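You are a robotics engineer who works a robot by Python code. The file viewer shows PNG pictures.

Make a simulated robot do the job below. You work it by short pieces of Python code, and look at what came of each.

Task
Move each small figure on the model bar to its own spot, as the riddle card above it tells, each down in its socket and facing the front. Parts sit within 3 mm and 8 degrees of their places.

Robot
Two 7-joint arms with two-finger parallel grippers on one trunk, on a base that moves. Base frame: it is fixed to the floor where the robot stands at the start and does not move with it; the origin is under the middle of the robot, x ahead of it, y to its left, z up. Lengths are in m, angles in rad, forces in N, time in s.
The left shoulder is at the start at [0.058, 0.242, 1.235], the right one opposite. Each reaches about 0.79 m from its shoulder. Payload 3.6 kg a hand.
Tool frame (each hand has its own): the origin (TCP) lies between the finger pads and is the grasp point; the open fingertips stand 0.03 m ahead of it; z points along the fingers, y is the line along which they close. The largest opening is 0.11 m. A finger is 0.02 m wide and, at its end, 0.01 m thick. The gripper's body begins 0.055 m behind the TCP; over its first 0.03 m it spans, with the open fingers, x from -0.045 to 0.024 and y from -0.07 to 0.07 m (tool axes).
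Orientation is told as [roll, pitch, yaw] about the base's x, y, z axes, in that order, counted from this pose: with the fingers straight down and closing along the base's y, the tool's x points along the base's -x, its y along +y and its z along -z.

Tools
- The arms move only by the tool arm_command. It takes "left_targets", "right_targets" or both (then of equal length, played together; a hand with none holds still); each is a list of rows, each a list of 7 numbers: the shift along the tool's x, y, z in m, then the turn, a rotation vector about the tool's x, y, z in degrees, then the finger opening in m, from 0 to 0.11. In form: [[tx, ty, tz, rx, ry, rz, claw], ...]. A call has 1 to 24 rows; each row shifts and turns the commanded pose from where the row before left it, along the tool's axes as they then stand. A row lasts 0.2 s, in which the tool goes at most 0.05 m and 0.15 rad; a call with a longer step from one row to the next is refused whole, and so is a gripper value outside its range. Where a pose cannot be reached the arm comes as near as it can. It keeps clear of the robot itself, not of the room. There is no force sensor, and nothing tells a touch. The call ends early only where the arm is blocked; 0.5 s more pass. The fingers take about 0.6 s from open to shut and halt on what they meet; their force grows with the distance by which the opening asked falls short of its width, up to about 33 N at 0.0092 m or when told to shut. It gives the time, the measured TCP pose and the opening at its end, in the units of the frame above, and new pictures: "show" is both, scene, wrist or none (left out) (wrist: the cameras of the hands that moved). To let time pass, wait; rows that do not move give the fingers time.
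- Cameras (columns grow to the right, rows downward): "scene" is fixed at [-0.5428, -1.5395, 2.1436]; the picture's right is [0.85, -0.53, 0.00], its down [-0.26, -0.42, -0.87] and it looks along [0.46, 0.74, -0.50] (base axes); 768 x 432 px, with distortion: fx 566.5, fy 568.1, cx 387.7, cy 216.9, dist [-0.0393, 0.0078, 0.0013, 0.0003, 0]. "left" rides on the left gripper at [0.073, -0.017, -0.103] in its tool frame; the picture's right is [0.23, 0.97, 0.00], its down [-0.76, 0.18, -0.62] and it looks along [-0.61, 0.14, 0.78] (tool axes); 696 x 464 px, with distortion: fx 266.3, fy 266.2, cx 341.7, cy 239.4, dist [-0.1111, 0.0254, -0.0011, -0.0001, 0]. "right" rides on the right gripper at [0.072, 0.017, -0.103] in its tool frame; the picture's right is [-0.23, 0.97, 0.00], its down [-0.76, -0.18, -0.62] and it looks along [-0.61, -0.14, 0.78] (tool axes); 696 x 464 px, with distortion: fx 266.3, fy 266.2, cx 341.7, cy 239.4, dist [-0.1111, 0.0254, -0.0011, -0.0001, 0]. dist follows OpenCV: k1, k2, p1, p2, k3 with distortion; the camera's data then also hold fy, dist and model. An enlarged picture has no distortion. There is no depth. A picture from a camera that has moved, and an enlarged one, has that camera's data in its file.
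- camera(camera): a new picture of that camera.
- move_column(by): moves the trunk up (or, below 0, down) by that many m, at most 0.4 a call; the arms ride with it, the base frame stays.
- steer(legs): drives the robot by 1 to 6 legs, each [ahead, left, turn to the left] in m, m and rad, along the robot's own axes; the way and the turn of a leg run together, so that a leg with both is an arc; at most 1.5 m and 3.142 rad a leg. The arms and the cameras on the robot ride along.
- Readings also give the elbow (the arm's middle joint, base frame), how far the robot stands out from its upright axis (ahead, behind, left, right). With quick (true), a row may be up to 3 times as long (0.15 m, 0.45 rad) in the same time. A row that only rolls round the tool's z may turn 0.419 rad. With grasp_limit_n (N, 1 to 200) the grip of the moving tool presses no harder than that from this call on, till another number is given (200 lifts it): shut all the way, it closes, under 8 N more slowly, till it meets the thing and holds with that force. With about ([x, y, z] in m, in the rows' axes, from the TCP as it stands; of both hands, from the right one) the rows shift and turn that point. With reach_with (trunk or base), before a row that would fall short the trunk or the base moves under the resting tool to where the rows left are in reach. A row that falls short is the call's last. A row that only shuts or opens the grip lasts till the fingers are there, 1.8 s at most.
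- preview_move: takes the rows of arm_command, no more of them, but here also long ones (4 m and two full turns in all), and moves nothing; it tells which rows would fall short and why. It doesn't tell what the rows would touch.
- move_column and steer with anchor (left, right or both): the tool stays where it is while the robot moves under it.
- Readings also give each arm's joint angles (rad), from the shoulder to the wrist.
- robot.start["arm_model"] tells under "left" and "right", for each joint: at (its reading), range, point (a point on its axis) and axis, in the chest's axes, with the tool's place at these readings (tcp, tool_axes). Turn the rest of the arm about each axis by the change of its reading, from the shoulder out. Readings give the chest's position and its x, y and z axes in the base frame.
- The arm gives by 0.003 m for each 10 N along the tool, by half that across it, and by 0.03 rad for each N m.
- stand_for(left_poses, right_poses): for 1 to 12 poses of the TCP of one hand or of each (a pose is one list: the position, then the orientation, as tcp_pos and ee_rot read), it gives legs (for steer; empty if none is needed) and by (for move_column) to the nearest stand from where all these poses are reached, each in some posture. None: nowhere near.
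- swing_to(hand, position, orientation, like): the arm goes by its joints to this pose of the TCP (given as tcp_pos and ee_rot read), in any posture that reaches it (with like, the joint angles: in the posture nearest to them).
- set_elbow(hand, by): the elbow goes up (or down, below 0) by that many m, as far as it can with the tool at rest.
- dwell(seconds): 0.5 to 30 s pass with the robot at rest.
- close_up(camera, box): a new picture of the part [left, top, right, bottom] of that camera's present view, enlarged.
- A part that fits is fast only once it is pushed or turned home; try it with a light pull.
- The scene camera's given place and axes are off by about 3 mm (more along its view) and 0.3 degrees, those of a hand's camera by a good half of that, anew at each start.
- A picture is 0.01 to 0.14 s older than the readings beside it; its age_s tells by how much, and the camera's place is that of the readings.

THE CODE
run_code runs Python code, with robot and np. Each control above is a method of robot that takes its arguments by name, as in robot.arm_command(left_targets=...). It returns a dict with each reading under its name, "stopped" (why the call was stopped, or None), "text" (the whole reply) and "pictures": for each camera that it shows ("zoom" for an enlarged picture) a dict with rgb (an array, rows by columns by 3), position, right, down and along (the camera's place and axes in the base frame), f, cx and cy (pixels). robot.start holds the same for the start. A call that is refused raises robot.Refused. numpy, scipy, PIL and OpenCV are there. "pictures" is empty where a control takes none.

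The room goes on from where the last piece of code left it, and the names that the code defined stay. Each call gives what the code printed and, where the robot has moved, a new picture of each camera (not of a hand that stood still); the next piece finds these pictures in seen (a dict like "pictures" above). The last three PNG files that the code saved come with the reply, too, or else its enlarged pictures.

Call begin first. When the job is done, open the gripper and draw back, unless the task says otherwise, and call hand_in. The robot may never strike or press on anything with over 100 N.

Request:
begin()

```text
The code runs in /workdir/runs/start0.
clock: 0.0
left_tcp_pos: [0.4211, 0.2041, 1.1879]
left_ee_rot: [0.001, -0.001, 0.002]
left_width: 0.1097
left_joint angles: [2.086, 0.815, -1.609, 1.927, 2.653, -2.121, 1.862]
left_elbow: [0.2726, 0.4488, 1.3281]
right_tcp_pos: [0.3944, -0.1172, 1.1965]
right_ee_rot: [0.0, 0.001, -0.002]
right_width: 0.11
right_joint angles: [2.269, 0.574, -1.772, 1.932, -1.651, 1.852, -2.433]
right_elbow: [0.2925, -0.3869, 1.3845]
trunk travel left (down, up): [-0.35, 0.413]
robot x, y, heading: [-0.0013, -0.0006, -0.005]
stands out: [0.476, 0.27, 0.512, 0.452]
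chest position: [0.0389, 0.0002, 1.2366]
chest axes: [[0.9943, 0.0, -0.1068], [0.0, 1.0, 0.0], [0.1068, 0.0, 0.9943]]
at 0 s; pictures: scene, right, left
```

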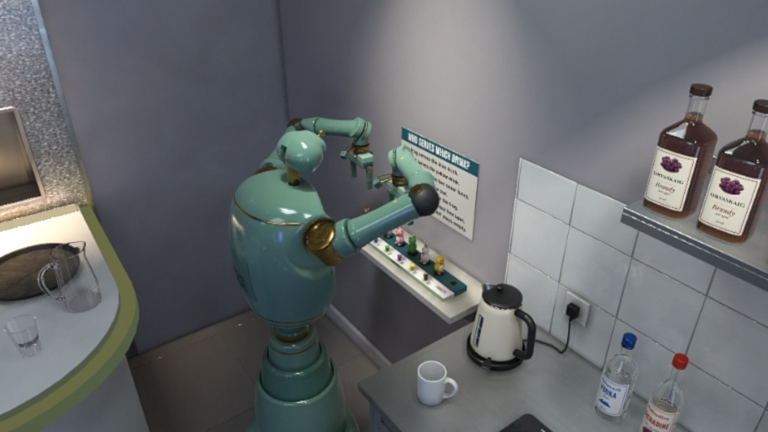

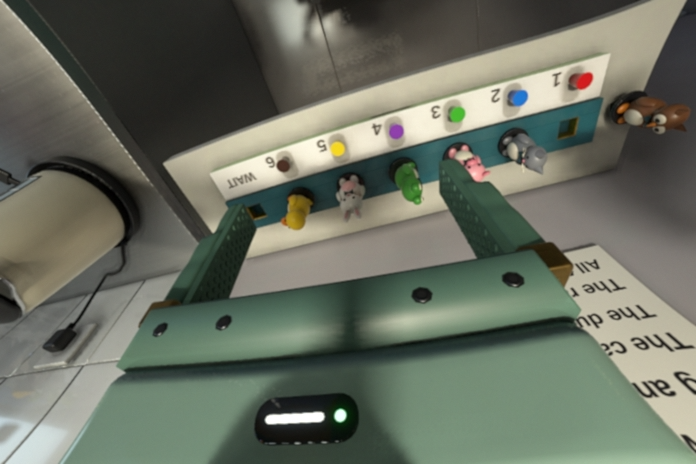

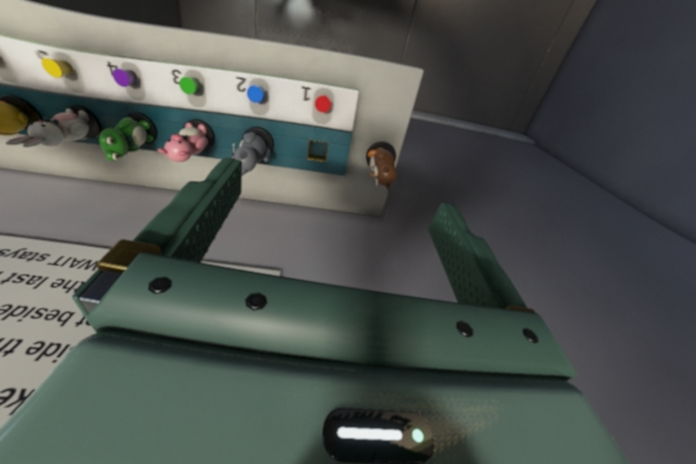

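```python
import json
print(robot.start.keys())
print(robot.start['arm_model'])
for k,v in robot.start['pictures'].items():
    print(k,{a:b for a,b in v.items() if a!='rgb'})
r=robot.close_up(camera='scene',box=[385,115,495,250])
r=robot.close_up(camera='scene',box=[350,205,480,310])
r=robot.close_up(camera='right',box=[480,40,696,190])
```

```text
dict_keys(['stopped', 'text', 'clock', 'left_tcp_pos', 'left_ee_rot', 'left_width', 'left_joint angles', 'left_elbow', 'right_tcp_pos', 'right_ee_rot', 'right_width', 'right_joint angles', 'right_elbow', 'trunk travel left (down, up)', 'robot x, y, heading', 'stands out', 'chest position', 'chest axes', 'pictures', 'arm_model'])
{'left': {'at': [2.08549, 0.81489, -1.60972, 1.92632, 2.65377, -2.12058, 1.86139], 'range': [[-1.15192, 2.96706], [-0.40143, 2.56563], [-2.56563, 2.56563], [0.03491, 2.51327], [-2.86234, 2.86234], [-2.86234, 2.86234], [-3.00197, 3.00197]], 'point': [[0.0194, 0.1736, 0.0002], [0.0194, 0.2417, 0.0002], [0.0752, 0.3098, 0.0319], [0.2246, 0.4487, 0.1151], [0.2847, 0.3791, 0.1448], [0.3637, 0.2036, 0.1813], [0.3696, 0.2036, 0.1266]], 'axis': [[0.0, -1.0, 0.0], [-0.4927, 0.0, 0.8702], [-0.5969, -0.7277, -0.3379], [0.4676, 0.0268, -0.8835], [-0.4034, 0.8958, -0.1864], [-0.8787, 0.2475, 0.4081], [-0.1073, 0.0004, 0.9942]], 'slides': [False, False, False, False, False, False, False], 'tcp': [0.3841, 0.2036, -0.0076], 'tool_axes': [[-0.9942, -0.001, -0.1073], [-0.0009, 1.0, -0.0005], [0.1073, -0.0004, -0.9942]]}, 'right': {'at': [2.26945, 0.57439, -1.77064, 1.93225, -1.65056, 1.85249, -2.43264], 'range': [[-1.15192, 2.96706], [-0.40143, 2.56563], [-2.56563, 2.56563], [0.03491, 2.51327], [-2.86234, 2.86234], [-2.86234, 2.86234], [-3.00197, 3.00197]], 'point': [[0.0194, -0.1737, 0.0002], [0.0194, -0.2418, 0.0002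], [0.0795, -0.2926, 0.0508], [0.2355, -0.3873, 0.1743], [0.2837, -0.305, 0.1899], [0.3373, -0.1167, 0.1874], [0.3431, -0.1166, 0.1327]], 'axis': [[0.0, -1.0, 0.0], [0.6436, 0.0, -0.7654], [0.6425, -0.5434, 0.5402], [-0.5482, 0.1666, 0.8196], [0.2735, 0.9618, -0.0126], [-0.5076, 0.6571, -0.5573], [0.1065, 0.0002, -0.9943]], 'slides': [False, False, False, False, False, False, False], 'tcp': [0.3575, -0.1166, -0.0015], 'tool_axes': [[-0.9943, -0.0004, -0.1065], [-0.0004, 1.0, 0.0001], [0.1065, 0.0002, -0.9943]]}}
scene {'position': array([-0.5428, -1.5395,  2.1436]), 'right': array([ 0.8505, -0.5259,  0.    ]), 'down': array([-0.2625, -0.4246, -0.8665]), 'along': array([ 0.4557,  0.737 , -0.4992]), 'f': 566.5, 'cx': 387.7, 'cy': 216.9, 'fy': 568.1, 'dist': array([-0.0393,  0.0078,  0.0013,  0.0003,  0.    ]), 'model': 'radial', 'age_s': 0.072}
right {'position': array([ 0.3221, -0.0994,  1.3   ]), 'right': array([ 0.2268,  0.9739, -0.0012]), 'down': array([ 0.7627, -0.1768,  0.6221]), 'along': array([ 0.6057, -0.1421, -0.7829]), 'f': 266.3, 'cx': 341.7, 'cy': 239.4, 'fy': 266.2, 'dist': array([-1.111e-01,  2.540e-02, -1.100e-03, -1.000e-04,  0.000e+00]), 'model': 'radial', 'age_s': 0.037}
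left {'position': array([0.347 , 0.1866, 1.2909]), 'right': array([-2.283e-01,  9.736e-01, -8.000e-04]), 'down': array([0.7606, 0.1789, 0.6241]), 'along': array([ 0.6077,  0.1419, -0.7813]), 'f': 266.3, 'cx': 341.7, 'cy': 239.4, 'fy': 266.2, 'dist': array([-1.111e-01,  2.540e-02, -1.100e-03, -1.000e-04,  0.000e+00]), 'model': 'radial', 'age_s': 0.018}
at 0 s; pictures: 002_zoom.png, 003_zoom.png, 004_zoom.png
```

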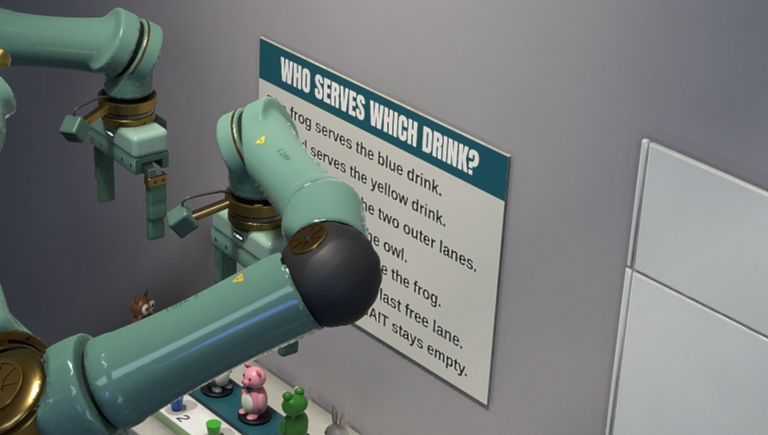

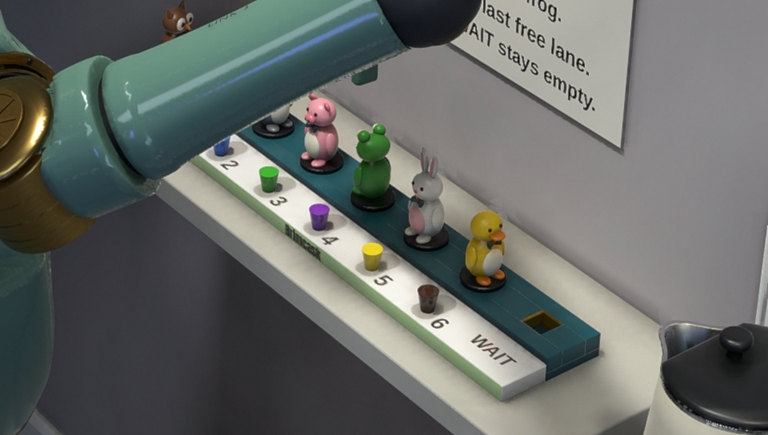

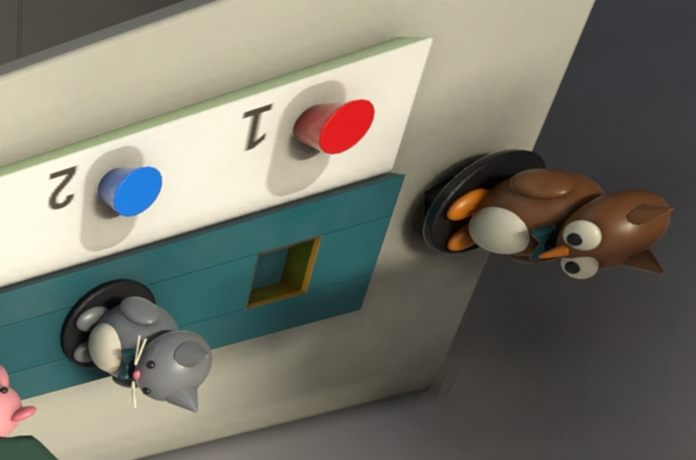

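```python
from PIL import Image
import cv2
r1=robot.close_up(camera='right',box=[200,100,440,260])
r2=robot.close_up(camera='left',box=[200,60,440,220])
r3=robot.close_up(camera='left',box=[0,30,240,190])
```

```text
at 0 s; pictures: 005_zoom.png, 006_zoom.png, 007_zoom.png
```

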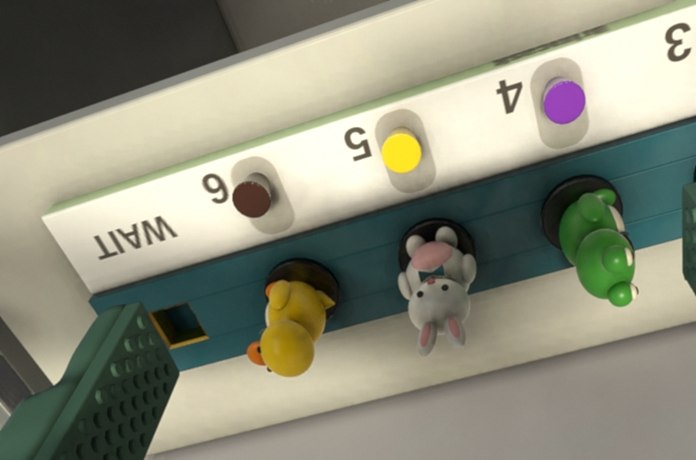

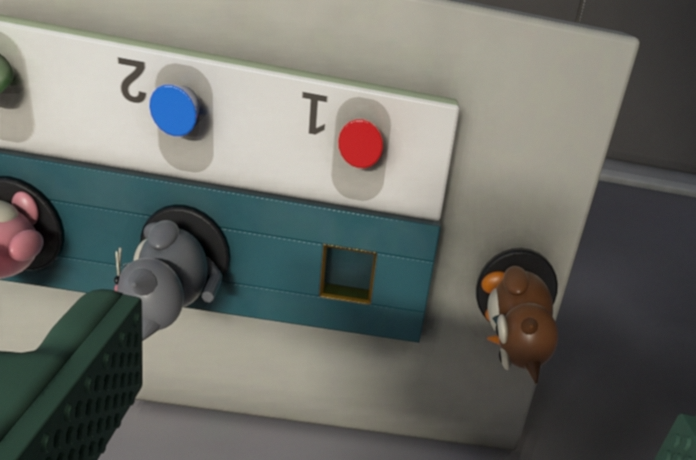

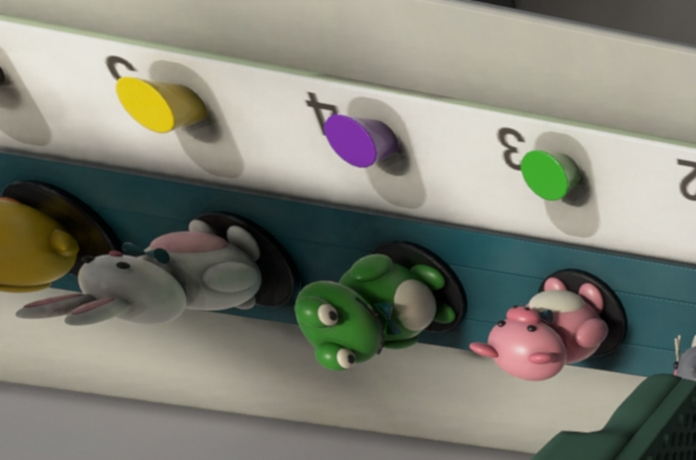

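```python
from scipy.spatial.transform import Rotation as Rot
def ray(p,u,v):
    K=np.array([[p['f'],0,p['cx']],[0,p.get('fy',p['f']),p['cy']],[0,0,1]])
    d=p.get('dist',None)
    if d is None: d=np.zeros(5)
    n=cv2.undistortPointsIter(np.array([[[u,v]]],float),K,np.array(d,float),None,None,(3,100,1e-9))[0,0]
    r=p['right']*n[0]+p['down']*n[1]+p['along']
    return np.array(p['position']),r/np.linalg.norm(r)
def tri(*obs):
    A=np.zeros((3,3));b=np.zeros(3);rs=[]
    for p,u,v in obs:
        o,d=ray(p,u,v);M=np.eye(3)-np.outer(d,d);A+=M;b+=M@o;rs.append((o,M))
    x=np.linalg.solve(A,b)
    return x,[round(float(np.linalg.norm(M@(x-o)))*1000,2) for o,M in rs]
def onz(p,u,v,z):
    o,d=ray(p,u,v);return o+d*(z-o[2])/d[2]
def onx(p,u,v,x):
    o,d=ray(p,u,v);return o+d*(x-o[0])/d[0]
def proj(p,X):
    X=np.atleast_2d(X)-p['position']
    c=np.stack([X@p['right'],X@p['down'],X@p['along']],1)
    K=np.array([[p['f'],0,p['cx']],[0,p.get('fy',p['f']),p['cy']],[0,0,1]])
    d=p.get('dist',None)
    if d is None: d=np.zeros(5)
    return cv2.projectPoints(c,np.zeros(3),np.zeros(3),K,np.array(d,float))[0][:,0]
np.set_printoptions(precision=4,suppress=True)
S=robot.start['pictures']
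z1=r1['pictures']['zoom'];z2=r2['pictures']['zoom'];z3=r3['pictures']['zoom'];z0=r['pictures']['zoom']
print({a:b for a,b in z1.items() if a!='rgb'})
print('red',tri((z0,347,126),(z2,361,144)))
print('blue',tri((z0,137,191),(z2,174,110)))
print('purple',tri((z1,564,101),(z3,350,140)))
print('yellow',tri((z1,401,151),(z3,145,105)))
print('white corner',tri((z0,432,39),(z2,458,103)))
print('white corner2',tri((z0,391,173),(z2,440,220)))
print('sock',tri((z0,321,237),(z2,377,251)),tri((z0,305,293),(z2,372,304)),tri((z0,247,308),(z2,320,297)),tri((z0,258,253),(z2,324,244)))
print('teal corner',tri((z0,361,309),(z2,419,341)))
print('shelf corner',tri((z0,436,388),(z2,517,447)))
print('owl ear',tri((z0,673,209),(z2,530,326)),tri((z0,663,272),(z2,536,382)))
```

```text
{'position': array([ 0.3221, -0.0994,  1.3   ]), 'right': array([ 0.2268,  0.9739, -0.0012]), 'down': array([ 0.7627, -0.1768,  0.6221]), 'along': array([ 0.6057, -0.1421, -0.7829]), 'f': 723.3, 'cx': 412.6, 'cy': 401.5, 'age_s': 0.037}
red (array([0.4162, 0.1799, 0.9558]), [0.6, 0.6])
blue (array([0.4216, 0.1012, 0.9562]), [0.77, 0.77])
purple (array([ 0.4316, -0.0552,  0.9593]), [0.45, 0.45])
yellow (array([ 0.4369, -0.1322,  0.9606]), [0.05, 0.05])
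white corner (array([0.3955, 0.2182, 0.9358]), [1.67, 1.67])
white corner2 (array([0.4455, 0.2232, 0.9346]), [1.33, 1.33])
sock (array([0.4646, 0.196 , 0.9421]), [1.2, 1.2]) (array([0.4916, 0.199 , 0.9406]), [0.61, 0.61]) (array([0.4926, 0.1723, 0.9425]), [0.06, 0.06]) (array([0.4664, 0.1702, 0.9418]), [0.41, 0.41])
teal corner (array([0.5055, 0.2273, 0.9419]), [0.66, 0.66])
shelf corner (array([0.5745, 0.3081, 0.9167]), [2.01, 2.01])
owl ear (array([0.4576, 0.2639, 1.0085]), [0.41, 0.41]) (array([0.4827, 0.2756, 1.0078]), [0.51, 0.51])
at 0 s; pictures: none, as the robot has not moved
```

```python
R0=np.diag([-1.,1,-1])
def Rof(rpy): return Rot.from_euler('xyz',rpy).as_matrix()@R0
def rpyof(R): return Rot.from_matrix(R@R0.T).as_euler('xyz')
state=dict(robot.start)
grip={'left':0.11,'right':0.11}
def upd(r):
    global state
    if 'left_tcp_pos' in r: state=r
    if r.get('stopped'): print('STOPPED:',r['stopped'])
    return r
def pose(h): return np.array(state[h+'_tcp_pos']),Rof(state[h+'_ee_rot'])
def mkrows(p0,Ra,p1,Rb,g,step=0.04,ang=0.12,nmin=1):
    rv=Rot.from_matrix(Ra.T@Rb).as_rotvec()
    n=max(nmin,int(np.ceil(np.linalg.norm(p1-p0)/step)),int(np.ceil(np.linalg.norm(rv)/ang)))
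    rows=[];R=Ra.copy();dR=Rot.from_rotvec(rv/n).as_matrix()
    for i in range(n):
        rows.append([*map(float,R.T@(p1-p0)/n),*map(float,np.degrees(rv/n)),float(g)])
        R=R@dR
    return rows
def go(h,p=None,R=None,g=None,step=0.04,ang=0.12,show='none',nmin=1,quiet=False,**kw):
    p0,Ra=pose(h)
    p=p0 if p is None else np.array(p,float)
    R=Ra if R is None else R
    if g is not None: grip[h]=g
    rows=mkrows(p0,Ra,p,R,grip[h],step,ang,nmin)
    for i in range(0,len(rows),24):
        r=upd(robot.arm_command(**{h+'_targets':rows[i:i+24]},show=show,**kw))
        if r.get('stopped'): break
    p2,R2=pose(h)
    if not quiet: print(h,'at',p2,'rpy',np.degrees(state[h+'_ee_rot']).round(1),'err mm',((p2-p)*1000).round(1),'deg',np.degrees(Rot.from_matrix(R2@R.T).as_rotvec()).round(2),'w',state[h+'_width'],'t',state['clock'])
    return r
def prev(h,poses):
    p0,Ra=pose(h);rows=[]
    for p,R in poses:
        p=np.array(p,float)
        rows+=mkrows(p0,Ra,p,R,grip[h],10,10);p0,Ra=p,R
    r=robot.preview_move(**{h+'_targets':rows});print(r['text']);return r
print('kettle base',onz(S['scene'],495,355,0.91),'mug',onz(S['scene'],430,397,0.9),'counter corner',onz(S['scene'],358,383,0.9))
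prev('right',[([0.27,-0.24,1.2],Rof([0,0,0]))])
```

```text
kettle base [ 0.418  -0.6128  0.91  ] mug [ 0.157  -0.6363  0.9   ] counter corner [ 0.0088 -0.4823  0.9   ]
every row is in reach
at 0 s; pictures: scene
```

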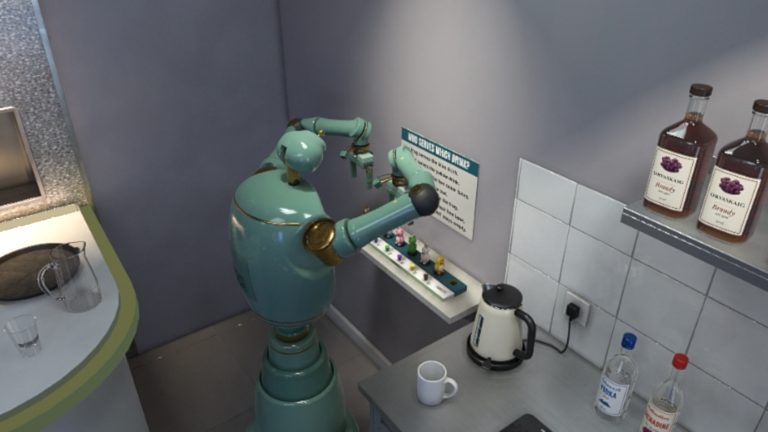

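```python
r=go('right',[0.27,-0.26,1.15],Rof([0,0,0]))
print(r['text'])
zc=robot.close_up(camera='scene',box=[385,115,495,250])['pictures']['zoom']
```

```text
right at [ 0.2765 -0.2534  1.1509] rpy [ 0.1  0.1 -0.1] err mm [6.5 6.6 0.9] deg [ 0.11  0.06 -0.11] w 0.11 t 1.5
clock: 1.5
left_tcp_pos: [0.4211, 0.2042, 1.1879]
left_ee_rot: [-0.001, -0.001, 0.002]
left_width: 0.1097
left_joint angles: [2.086, 0.815, -1.609, 1.925, 2.655, -2.121, 1.861]
left_elbow: [0.2734, 0.4475, 1.3269]
right_tcp_pos: [0.2765, -0.2534, 1.1509]
right_ee_rot: [0.002, 0.001, -0.002]
right_width: 0.11
right_joint angles: [2.375, 1.204, -1.838, 2.512, -1.756, 1.958, -2.499]
right_elbow: [0.1674, -0.5221, 1.3163]
right hand out of reach, approached as far as the arm can: row 5 (row 5: joint 4 at its end (1 is at the shoulder); short by 0.005 m and 0.0 rad)
right joints allow a turn about the tool's z of: [5.585, -0.524]
trunk travel left (down, up): [-0.35, 0.413]
robot x, y, heading: [-0.0013, -0.0006, -0.005]
stands out: [0.476, 0.27, 0.513, 0.586]
chest position: [0.039, 0.0003, 1.2366]
chest axes: [[0.9943, 0.0001, -0.1069], [-0.0001, 1.0, -0.0002], [0.1069, 0.0002, 0.9943]]
at 2 s; pictures: scene, right, 011_zoom.png
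```

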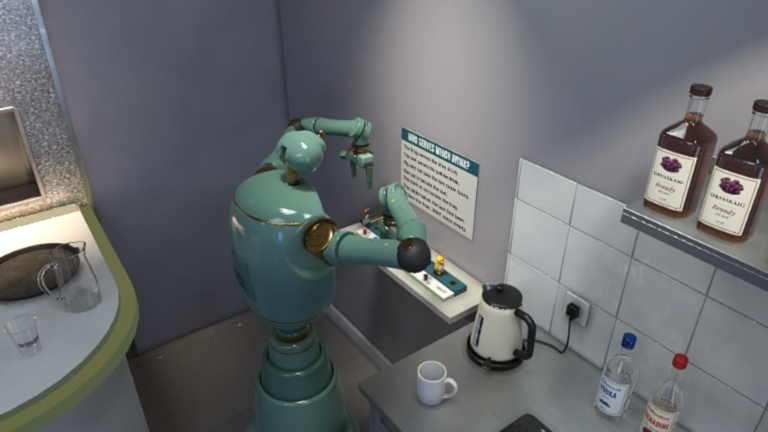

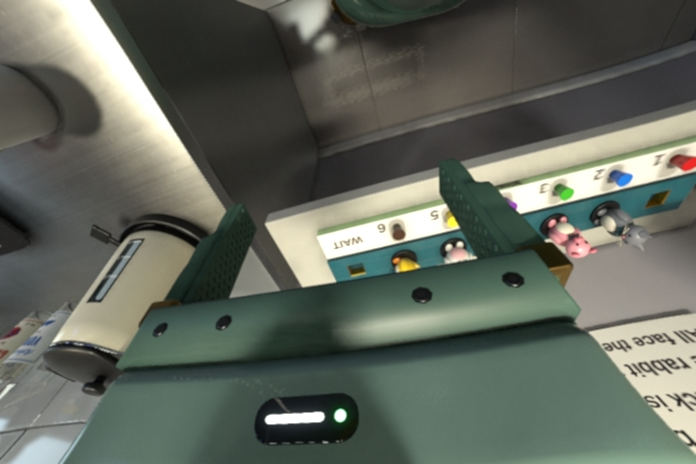

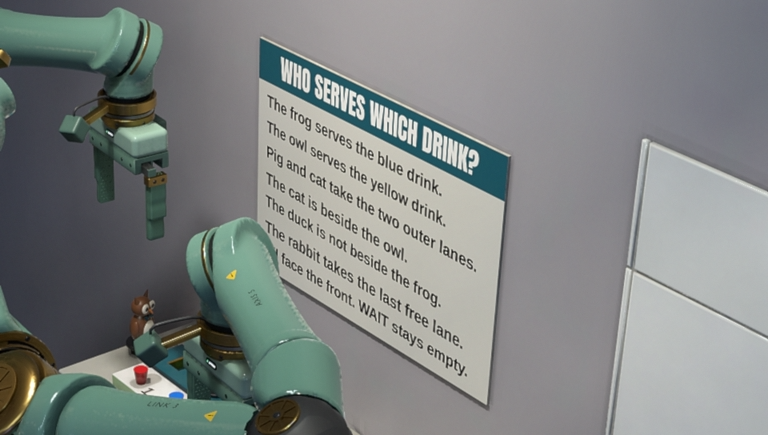

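```python
LOG=[]
def snap(cam,X=None,w=120,box=None,name=None):
    full=robot.camera(camera=cam)['pictures'][cam]
    if X is None and box is None:
        p=full
    else:
        H,W=full['rgb'].shape[:2]
        if box is None:
            u,v=proj(full,X)[0];h=w*H/W
            l=min(max(u-w/2,0),W-w);t=min(max(v-h/2,0),H-h)
            box=[int(l),int(t),int(l+w),int(t+h)]
        p=robot.close_up(camera=cam,box=box)['pictures']['zoom']
    p=dict(p);p['cam']=cam
    if cam!='scene': p['tcp'],p['R']=pose(cam)
    LOG.append(p);p['id']=len(LOG)-1
    if name: Image.fromarray(p['rgb']).save(name+'.png')
    print('pic',p['id'],cam,name)
    return p
a=snap('scene',[0.47,0.25,0.96],w=70,name='a')
r=go('right',[0.40,-0.22,1.15],Rof([0,0,0]))
r=go('left',[0.44,0.18,1.10],Rof([0,0,0]))
b=snap('left',[0.47,0.22,0.95],w=240,name='b')
print(r['text'])
```

```text
pic 0 scene a
right at [ 0.395  -0.221   1.1497] rpy [ 0.   0.2 -0.1] err mm [-5.  -1.  -0.3] deg [ 0.    0.17 -0.11] w 0.11 t 2.9
left at [0.4403 0.1835 1.1006] rpy [ 0.1 -0.1  0. ] err mm [0.3 3.5 0.6] deg [ 0.06 -0.06  0.  ] w 0.1097 t 4.1
pic 1 left b
clock: 4.1
left_tcp_pos: [0.4403, 0.1835, 1.1006]
left_ee_rot: [0.001, -0.001, 0.0]
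left_width: 0.1097
left_joint angles: [1.848, 0.763, -1.614, 1.927, 2.351, -1.951, 1.799]
left_elbow: [0.3007, 0.4355, 1.2753]
right_tcp_pos: [0.3953, -0.2207, 1.1498]
right_ee_rot: [0.0, 0.001, -0.002]
right_width: 0.11
right_joint angles: [2.231, 0.897, -1.883, 2.082, -1.796, 1.845, -2.602]
right_elbow: [0.2476, -0.4664, 1.3433]
left joints allow a turn about the tool's z of: [5.411, -1.745]
trunk travel left (down, up): [-0.35, 0.413]
robot x, y, heading: [-0.0013, -0.0006, -0.005]
stands out: [0.496, 0.27, 0.499, 0.537]
chest position: [0.0376, 0.0006, 1.2396]
chest axes: [[0.9945, 0.0, -0.1047], [0.0, 1.0, 0.0001], [0.1047, -0.0001, 0.9945]]
at 4 s; pictures: scene, right, left, a.png, b.png
```

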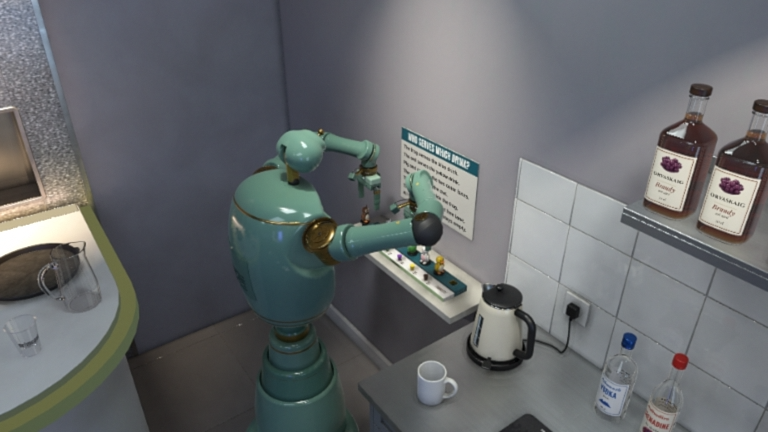

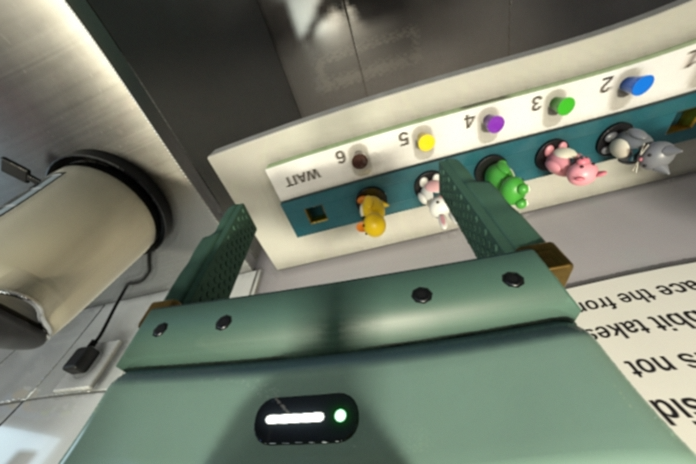

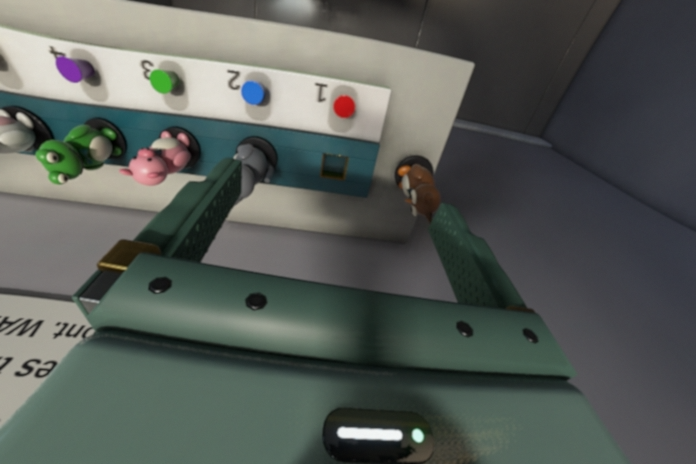

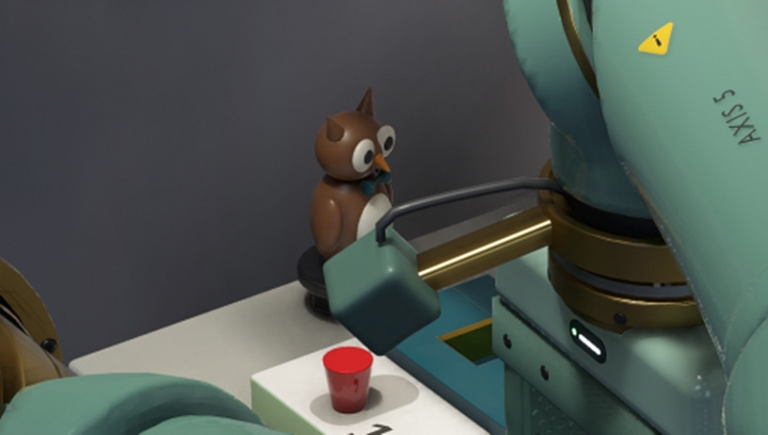

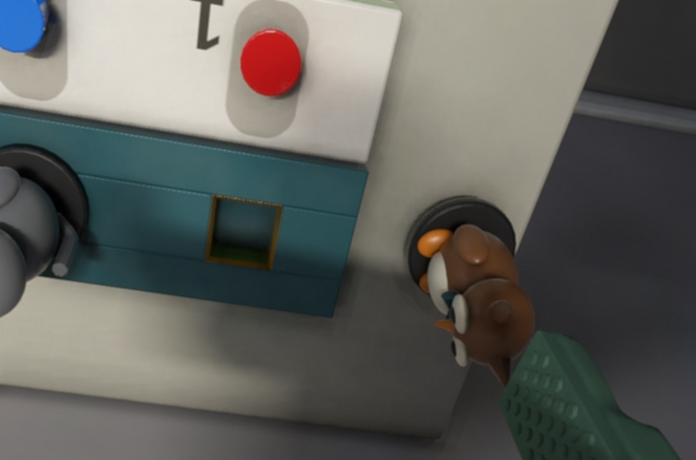

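```python
r=upd(robot.dwell(seconds=0.5));print(pose('left')[0],pose('right')[0])
r=go('left',[0.44,0.18,1.10],Rof([0,0,0]))
r=go('left',[0.44,0.18,1.10],Rof([0,0,0]))
r=go('left',[0.50,0.18,1.10],Rof([0,0,0]))
a=snap('left',[0.478,0.2,0.94],w=200,name='a')
r=go('left',[0.47,0.27,1.10],Rof([0,0,0]))
b=snap('left',[0.478,0.22,0.94],w=240,name='b')
r=go('left',[0.47,0.10,1.10],Rof([0,0,0]))
c=snap('left',[0.478,0.22,0.96],w=260,name='c')
```

```text
[0.4403 0.1834 1.1005] [ 0.3954 -0.2207  1.1496]
left at [0.4403 0.1789 1.0998] rpy [ 0.1 -0.1  0. ] err mm [ 0.3 -1.1 -0.2] deg [ 0.06 -0.06  0.  ] w 0.1097 t 5.4
left at [0.4403 0.1788 1.0998] rpy [ 0.1 -0.1  0. ] err mm [ 0.3 -1.2 -0.2] deg [ 0.06 -0.06  0.  ] w 0.1097 t 5.6
left at [0.4988 0.1795 1.0981] rpy [-0.1  0.2  0. ] err mm [-1.2 -0.5 -1.9] deg [-0.06  0.17  0.  ] w 0.1097 t 6.5
pic 2 left a
left at [0.4712 0.2705 1.0997] rpy [-0.1 -0.1  0. ] err mm [ 1.2  0.5 -0.3] deg [-0.11 -0.06 -0.  ] w 0.1097 t 7.5
pic 3 left b
left at [0.4674 0.1    1.0984] rpy [0.  0.1 0.1] err mm [-2.6  0.  -1.6] deg [-0.    0.06  0.06] w 0.1097 t 9.0
pic 4 left c
at 9 s; pictures: scene, left, a.png, b.png, c.png
```

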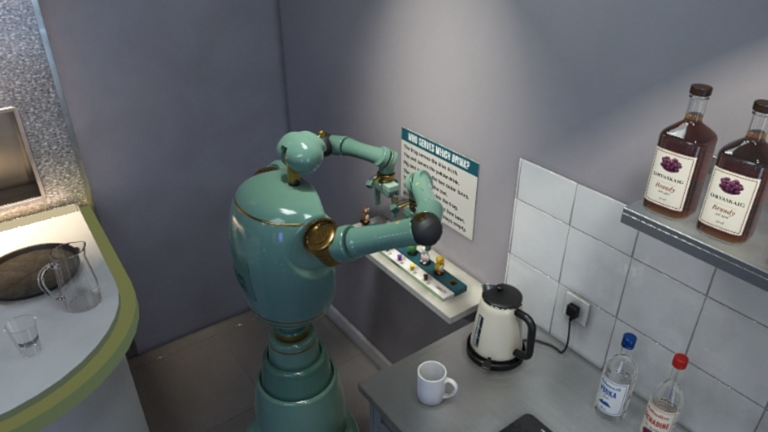

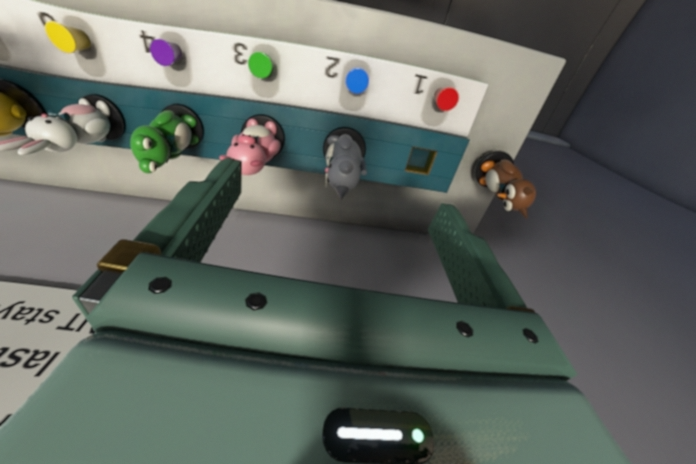

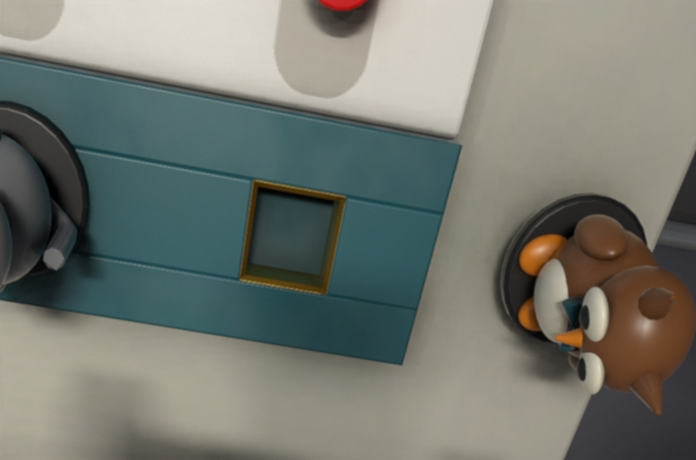

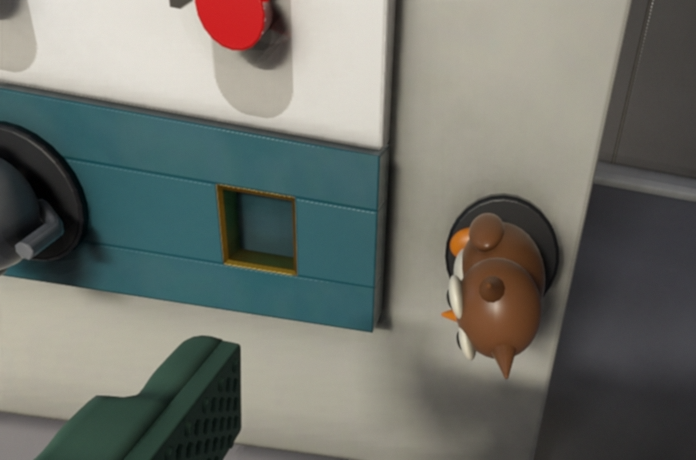

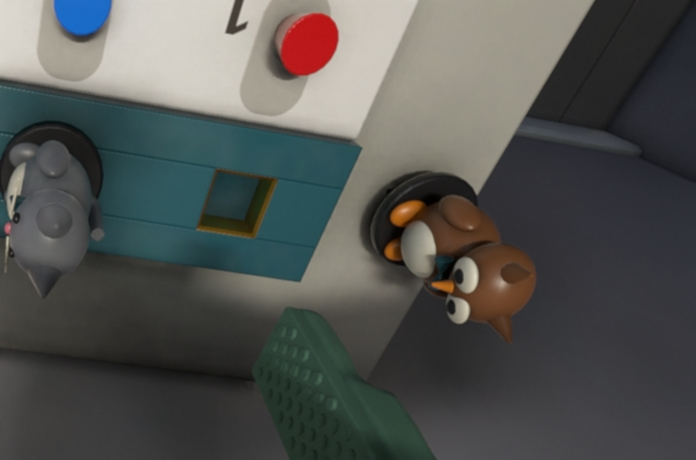

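```python
L=LOG
obs={
's1a':[(z2,324,244),(L[1],213,196),(L[2],253,180),(L[3],217,184),(L[4],216,168)],
's1b':[(z2,377,251),(L[1],283,205),(L[2],347,196),(L[3],296,197),(L[4],277,178)],
's1c':[(z2,372,304),(L[1],273,269),(L[2],326,295),(L[3],297,276),(L[4],255,238)],
's1d':[(z2,320,297),(L[1],205,261),(L[2],240,281),(L[3],223,264),(L[4],197,230)],
'tealback':[(z2,419,341),(L[1],333,317),(L[2],402,365),(L[3],373,331),(L[4],301,281)],
'tealfront':[(z2,440,223),(L[1],367,170),(L[2],461,145),(L[3],380,152),(L[4],361,148)],
'owlear_far':[(z2,536,382),(L[2],659,414),(L[3],506,379),(L[4],510,342)],
'owlear_near':[(z2,530,326),(L[1],502,314),(L[3],492,289),(L[4],530,274)],
'owlbeak':[(z2,486,338),(L[1],434,324),(L[2],555,338),(L[3],442,315),(L[4],431,285)],
'red':[(z2,361,144),(L[1],271,62),(L[4],309,44)],
'shelfcorner':[(z2,517,447),(L[1],440,438)],
}
P={}
for k,o in obs.items():
    P[k],e=tri(*o);print(k,P[k],e)
```

```text
s1a [0.4655 0.1704 0.9443] [0.27, 0.35, 1.11, 0.9, 1.98]
s1b [0.4635 0.1965 0.9433] [0.68, 0.42, 1.15, 1.06, 1.65]
s1c [0.4897 0.1986 0.9442] [0.33, 0.67, 1.44, 1.29, 1.89]
s1d [0.4914 0.1723 0.9455] [0.14, 0.64, 1.33, 0.88, 1.87]
tealback [0.5042 0.2276 0.9444] [0.71, 0.18, 1.62, 0.88, 2.0]
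tealfront [0.4442 0.2231 0.9432] [1.05, 0.67, 1.63, 0.32, 1.17]
owlear_far [0.4816 0.2751 1.011 ] [0.92, 1.3, 1.44, 1.93]
owlear_near [0.4571 0.2642 1.0088] [0.42, 1.62, 2.09, 2.14]
owlbeak [0.4764 0.2526 0.9867] [0.73, 0.37, 1.08, 1.0, 1.68]
red [0.4141 0.1797 0.9603] [0.73, 0.3, 0.89]
shelfcorner [0.57   0.306  0.9215] [0.75, 0.75]
at 9 s; pictures: none, as the robot has not moved
```

```python
for i in (1,2,3,4): print(L[i]['position'],L[i]['tcp'],L[i]['R'].T@(L[i]['position']-L[i]['tcp']),L[i]['age_s'])
r=upd(robot.dwell(seconds=1.0));print(pose('left')[0],state['left_ee_rot'],state['chest position'],state['robot x, y, heading'])
c=snap('left',[0.478,0.22,0.96],w=260,name='c')
print(c['position'],c['cx'],c['cy'],L[4]['cx'],L[4]['cy'])
g1=cv2.cvtColor(c['rgb'],cv2.COLOR_RGB2GRAY).astype(np.float32);g0=cv2.cvtColor(L[4]['rgb'],cv2.COLOR_RGB2GRAY).astype(np.float32)
print(cv2.phaseCorrelate(g0[:300],g1[:300]))
for k in ['s1a','s1b','s1c','s1d','tealback']:
    print(k,[(proj(p,P[k])[0]-np.array([u,v])).round(1) for p,u,v in obs[k]])
```

```text
[0.3672 0.1661 1.2035] [0.4403 0.1835 1.1006] [ 0.073  -0.0173 -0.103 ] 0.02
[0.4282 0.1621 1.2019] [0.4988 0.1795 1.0981] [ 0.0709 -0.0175 -0.1036] 0.031
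[0.3983 0.2548 1.2028] [0.4712 0.2705 1.0997] [ 0.0728 -0.0159 -0.1031] 0.029
[0.3946 0.0832 1.2008] [0.4674 0.1    1.0984] [ 0.0729 -0.0167 -0.1023] 0.043
[0.4676 0.0997 1.0984] [0.0, -0.001, 0.001] [0.0388, 0.0005, 1.2345] [-0.0013, -0.0006, -0.005]
pic 5 left c
[0.3947 0.0831 1.2007] 43.3 395.1 44.0 394.7
((-0.47664952437645525, 1.2670637467880397), 0.770356364356147)
s1a [array([-0. ,  0.5]), array([ 0.9, -0.4]), array([ 1.3, -4.3]), array([ 0.1, -3. ]), array([-2.6,  4.7])]
s1b [array([0.6, 1.3]), array([1.1, 0.3]), array([-0.3, -4.6]), array([ 0.2, -3.5]), array([-2.5,  3.7])]
s1c [array([-0.6,  0.2]), array([0.1, 1.8]), array([ 1.9, -4.8]), array([ 1.4, -3.4]), array([-2.5,  4. ])]
s1d [array([-0.3,  0.1]), array([1.2, 1.2]), array([ 0.8, -4.8]), array([ 0.5, -2.5]), array([-2.4,  4. ])]
tealback [array([0.8, 1.1]), array([0.3, 0.3]), array([ 1.6, -5.2]), array([ 0. , -2.5]), array([-2.8,  3.8])]
at 10 s; pictures: scene, c.png
```

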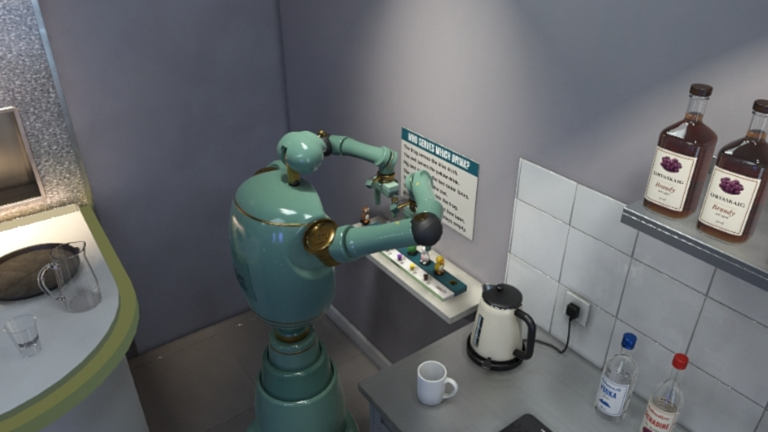

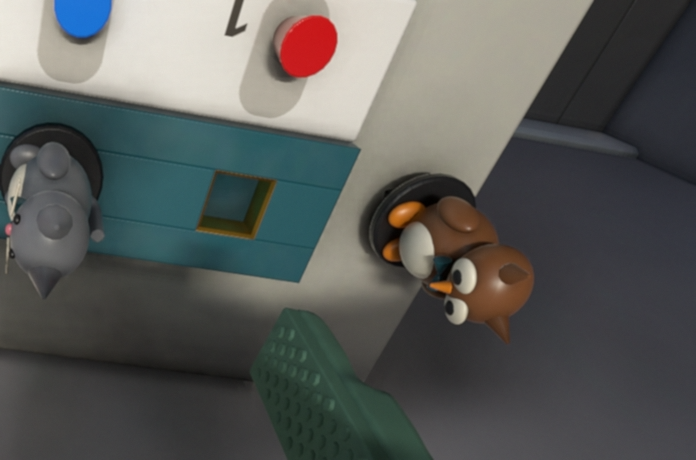

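```python
def settle(t=0.7): return upd(robot.dwell(seconds=t))
a=snap('scene',[0.47,0.27,0.95],w=60,name='a')
b=snap('left',[0.47,0.265,0.955],w=116,name='b')
c=snap('right',[0.5,-0.245,0.955],w=160,name='c')
```

```text
pic 6 scene a
pic 7 left b
pic 8 right c
at 10 s; pictures: a.png, b.png, c.png
```

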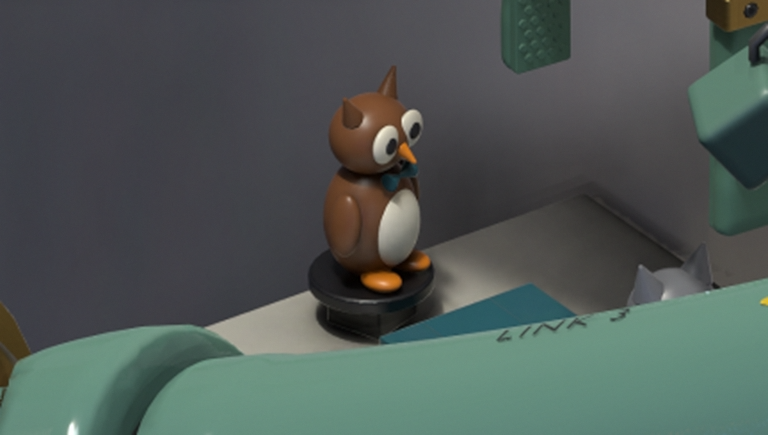

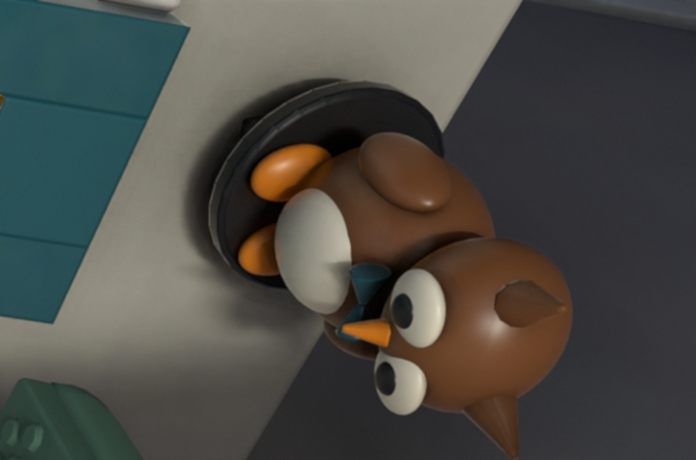

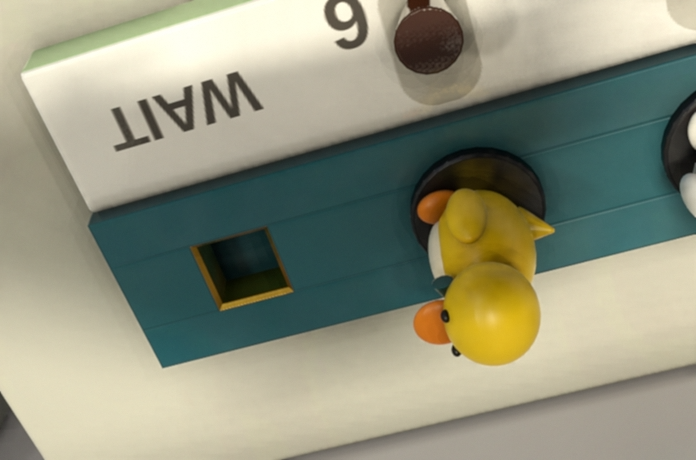

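```python
from scipy.ndimage import map_coordinates, gaussian_filter
from scipy.optimize import least_squares
TH=np.radians(3.9)
def axes(th): return np.array([np.cos(th),np.sin(th),0]),np.array([-np.sin(th),np.cos(th),0])
def sq(c,th=None,h=0.013):
    ex,ey=axes(TH if th is None else th);c=np.array(c)
    return np.array([c-h*ex-h*ey,c-h*ex+h*ey,c+h*ex+h*ey,c+h*ex-h*ey])
def find_sock(p,c,name=None,rng=14):
    im=p['rgb'].astype(float)
    s=gaussian_filter((im[...,0]-im[...,2])/(im[...,0]+im[...,2]+10),0.7)
    q=proj(p,sq(c))
    for it,rg in enumerate((rng,5)):
        ctr=q.mean(0);lines=[]
        for i in range(4):
            a,b=q[i],q[(i+1)%4];t=(b-a)/np.linalg.norm(b-a);n=np.array([t[1],-t[0]])
            if n@((a+b)/2-ctr)<0:n=-n
            pts=[]
            for f in np.linspace(0.2,0.8,25):
                m=a+(b-a)*f;ds=np.arange(rg,-rg,-0.25);xy=m+ds[:,None]*n
                v=map_coordinates(s,[xy[:,1],xy[:,0]],order=1)
                lo=np.median(v[:6]);hi=v.max()
                if hi-lo<0.2: continue
                k=np.argmax(v>(lo+hi)/2)
                if k==0: continue
                pts.append(xy[k])
            pts=np.array(pts,np.float32)
            if len(pts)<6: return None
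            vx,vy,x0,y0=cv2.fitLine(pts,cv2.DIST_HUBER,0.5,0.01,0.01).ravel()
            lines.append(np.cross([x0,y0,1],[x0+vx,y0+vy,1]))
        q=np.array([(lambda x:x[:2]/x[2])(np.cross(lines[i-1],lines[i])) for i in range(4)])
    if name:
        o=p['rgb'].copy()
        cv2.polylines(o,[(q*16).astype(np.int32)],True,(255,0,0),1,cv2.LINE_AA,4)
        Image.fromarray(o).save(name+'.png')
    return q
s1=np.array([0.4775,0.1845,0.944])
CAL={'left':[],'right':[]}
def calshot(h,p,yaw,c,key,pitch=0,roll=0,name=None):
    go(h,p,Rof(np.radians([roll,pitch,yaw])));settle(1.0)
    z=snap(h,c,w=116);q=find_sock(z,c,name)
    if q is None: print('no socket');return
    CAL[h].append((z,key,q));X=np.array([onz(z,*u,c[2]) for u in q])
    print('   centre',X.mean(0),'sides',[round(np.linalg.norm(X[i]-X[i-1])*1000,2) for i in range(4)])
calshot('left',[0.47,0.10,1.10],0,s1,1,name='a')
calshot('left',[0.478,0.184,1.08],4,s1,1)
calshot('left',[0.47,0.24,1.09],4,s1,1)
calshot('left',[0.44,0.184,1.09],4,s1,1)
calshot('left',[0.47,0.184,1.09],-40,s1,1,name='b')
calshot('left',[0.47,0.184,1.09],45,s1,1,name='c')
print(state['text'])
```

```text
left at [0.471  0.1005 1.1016] rpy [ 0.  -0.1  0.1] err mm [1.  0.5 1.6] deg [ 0.   -0.06  0.06] w 0.1097 t 10.6
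pic 9 left None
   centre [0.478  0.1868 0.944 ] sides [np.float64(26.54), np.float64(26.44), np.float64(26.5), np.float64(26.47)]
left at [0.4756 0.1854 1.0811] rpy [-0.2  0.1  3.7] err mm [-2.4  1.4  1.1] deg [-0.18  0.05 -0.33] w 0.1097 t 13.2
pic 10 left None
   centre [0.4779 0.1849 0.944 ] sides [np.float64(26.46), np.float64(26.51), np.float64(26.56), np.float64(26.43)]
left at [0.4702 0.2385 1.0916] rpy [-0.2  0.1  4.3] err mm [ 0.2 -1.5  1.6] deg [-0.24  0.1   0.3 ] w 0.1097 t 15.1
pic 11 left None
   centre [0.4787 0.1841 0.944 ] sides [np.float64(26.56), np.float64(26.47), np.float64(26.39), np.float64(26.5)]
left at [0.4433 0.1825 1.0893] rpy [ 0.3 -0.2  3.8] err mm [ 3.3 -1.5 -0.7] deg [ 0.35 -0.15 -0.16] w 0.1097 t 16.9
pic 12 left None
   centre [0.4781 0.1838 0.944 ] sides [np.float64(26.34), np.float64(26.19), np.float64(26.4), np.float64(26.39)]
left at [0.4687 0.1835 1.0896] rpy [ -0.2   0.2 -40.2] err mm [-1.3 -0.5 -0.4] deg [-0.03  0.32 -0.22] w 0.1097 t 19.6
pic 13 left None
   centre [0.4786 0.1862 0.944 ] sides [np.float64(26.53), np.float64(26.46), np.float64(26.61), np.float64(26.43)]
left at [0.4728 0.1845 1.0902] rpy [-0.1 -0.2 45.1] err mm [2.8 0.5 0.2] deg [ 0.12 -0.2   0.15] w 0.1097 t 23.7
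pic 14 left None
   centre [0.4785 0.1842 0.944 ] sides [np.float64(26.52), np.float64(26.48), np.float64(26.49), np.float64(26.46)]
clock: 24.7
left_tcp_pos: [0.4729, 0.1843, 1.09]
left_ee_rot: [0.002, -0.002, 0.786]
left_width: 0.1097
left_joint angles: [1.93, 0.709, -1.756, 1.799, 2.327, -1.827, 2.428]
left_elbow: [0.3079, 0.4203, 1.2923]
right_tcp_pos: [0.3957, -0.2206, 1.1495]
right_ee_rot: [0.0, 0.003, -0.002]
right_width: 0.11
right_joint angles: [2.255, 0.894, -1.899, 2.08, -1.78, 1.838, -2.604]
right_elbow: [0.2437, -0.4671, 1.3461]
trunk travel left (down, up): [-0.35, 0.413]
robot x, y, heading: [-0.0013, -0.0006, -0.005]
stands out: [0.529, 0.27, 0.492, 0.537]
chest position: [0.0396, 0.0006, 1.2354]
chest axes: [[0.9942, 0.0, -0.1074], [0.0, 1.0, 0.0], [0.1074, 0.0, 0.9942]]
at 25 s; pictures: scene, left, a.png, b.png, c.png
```

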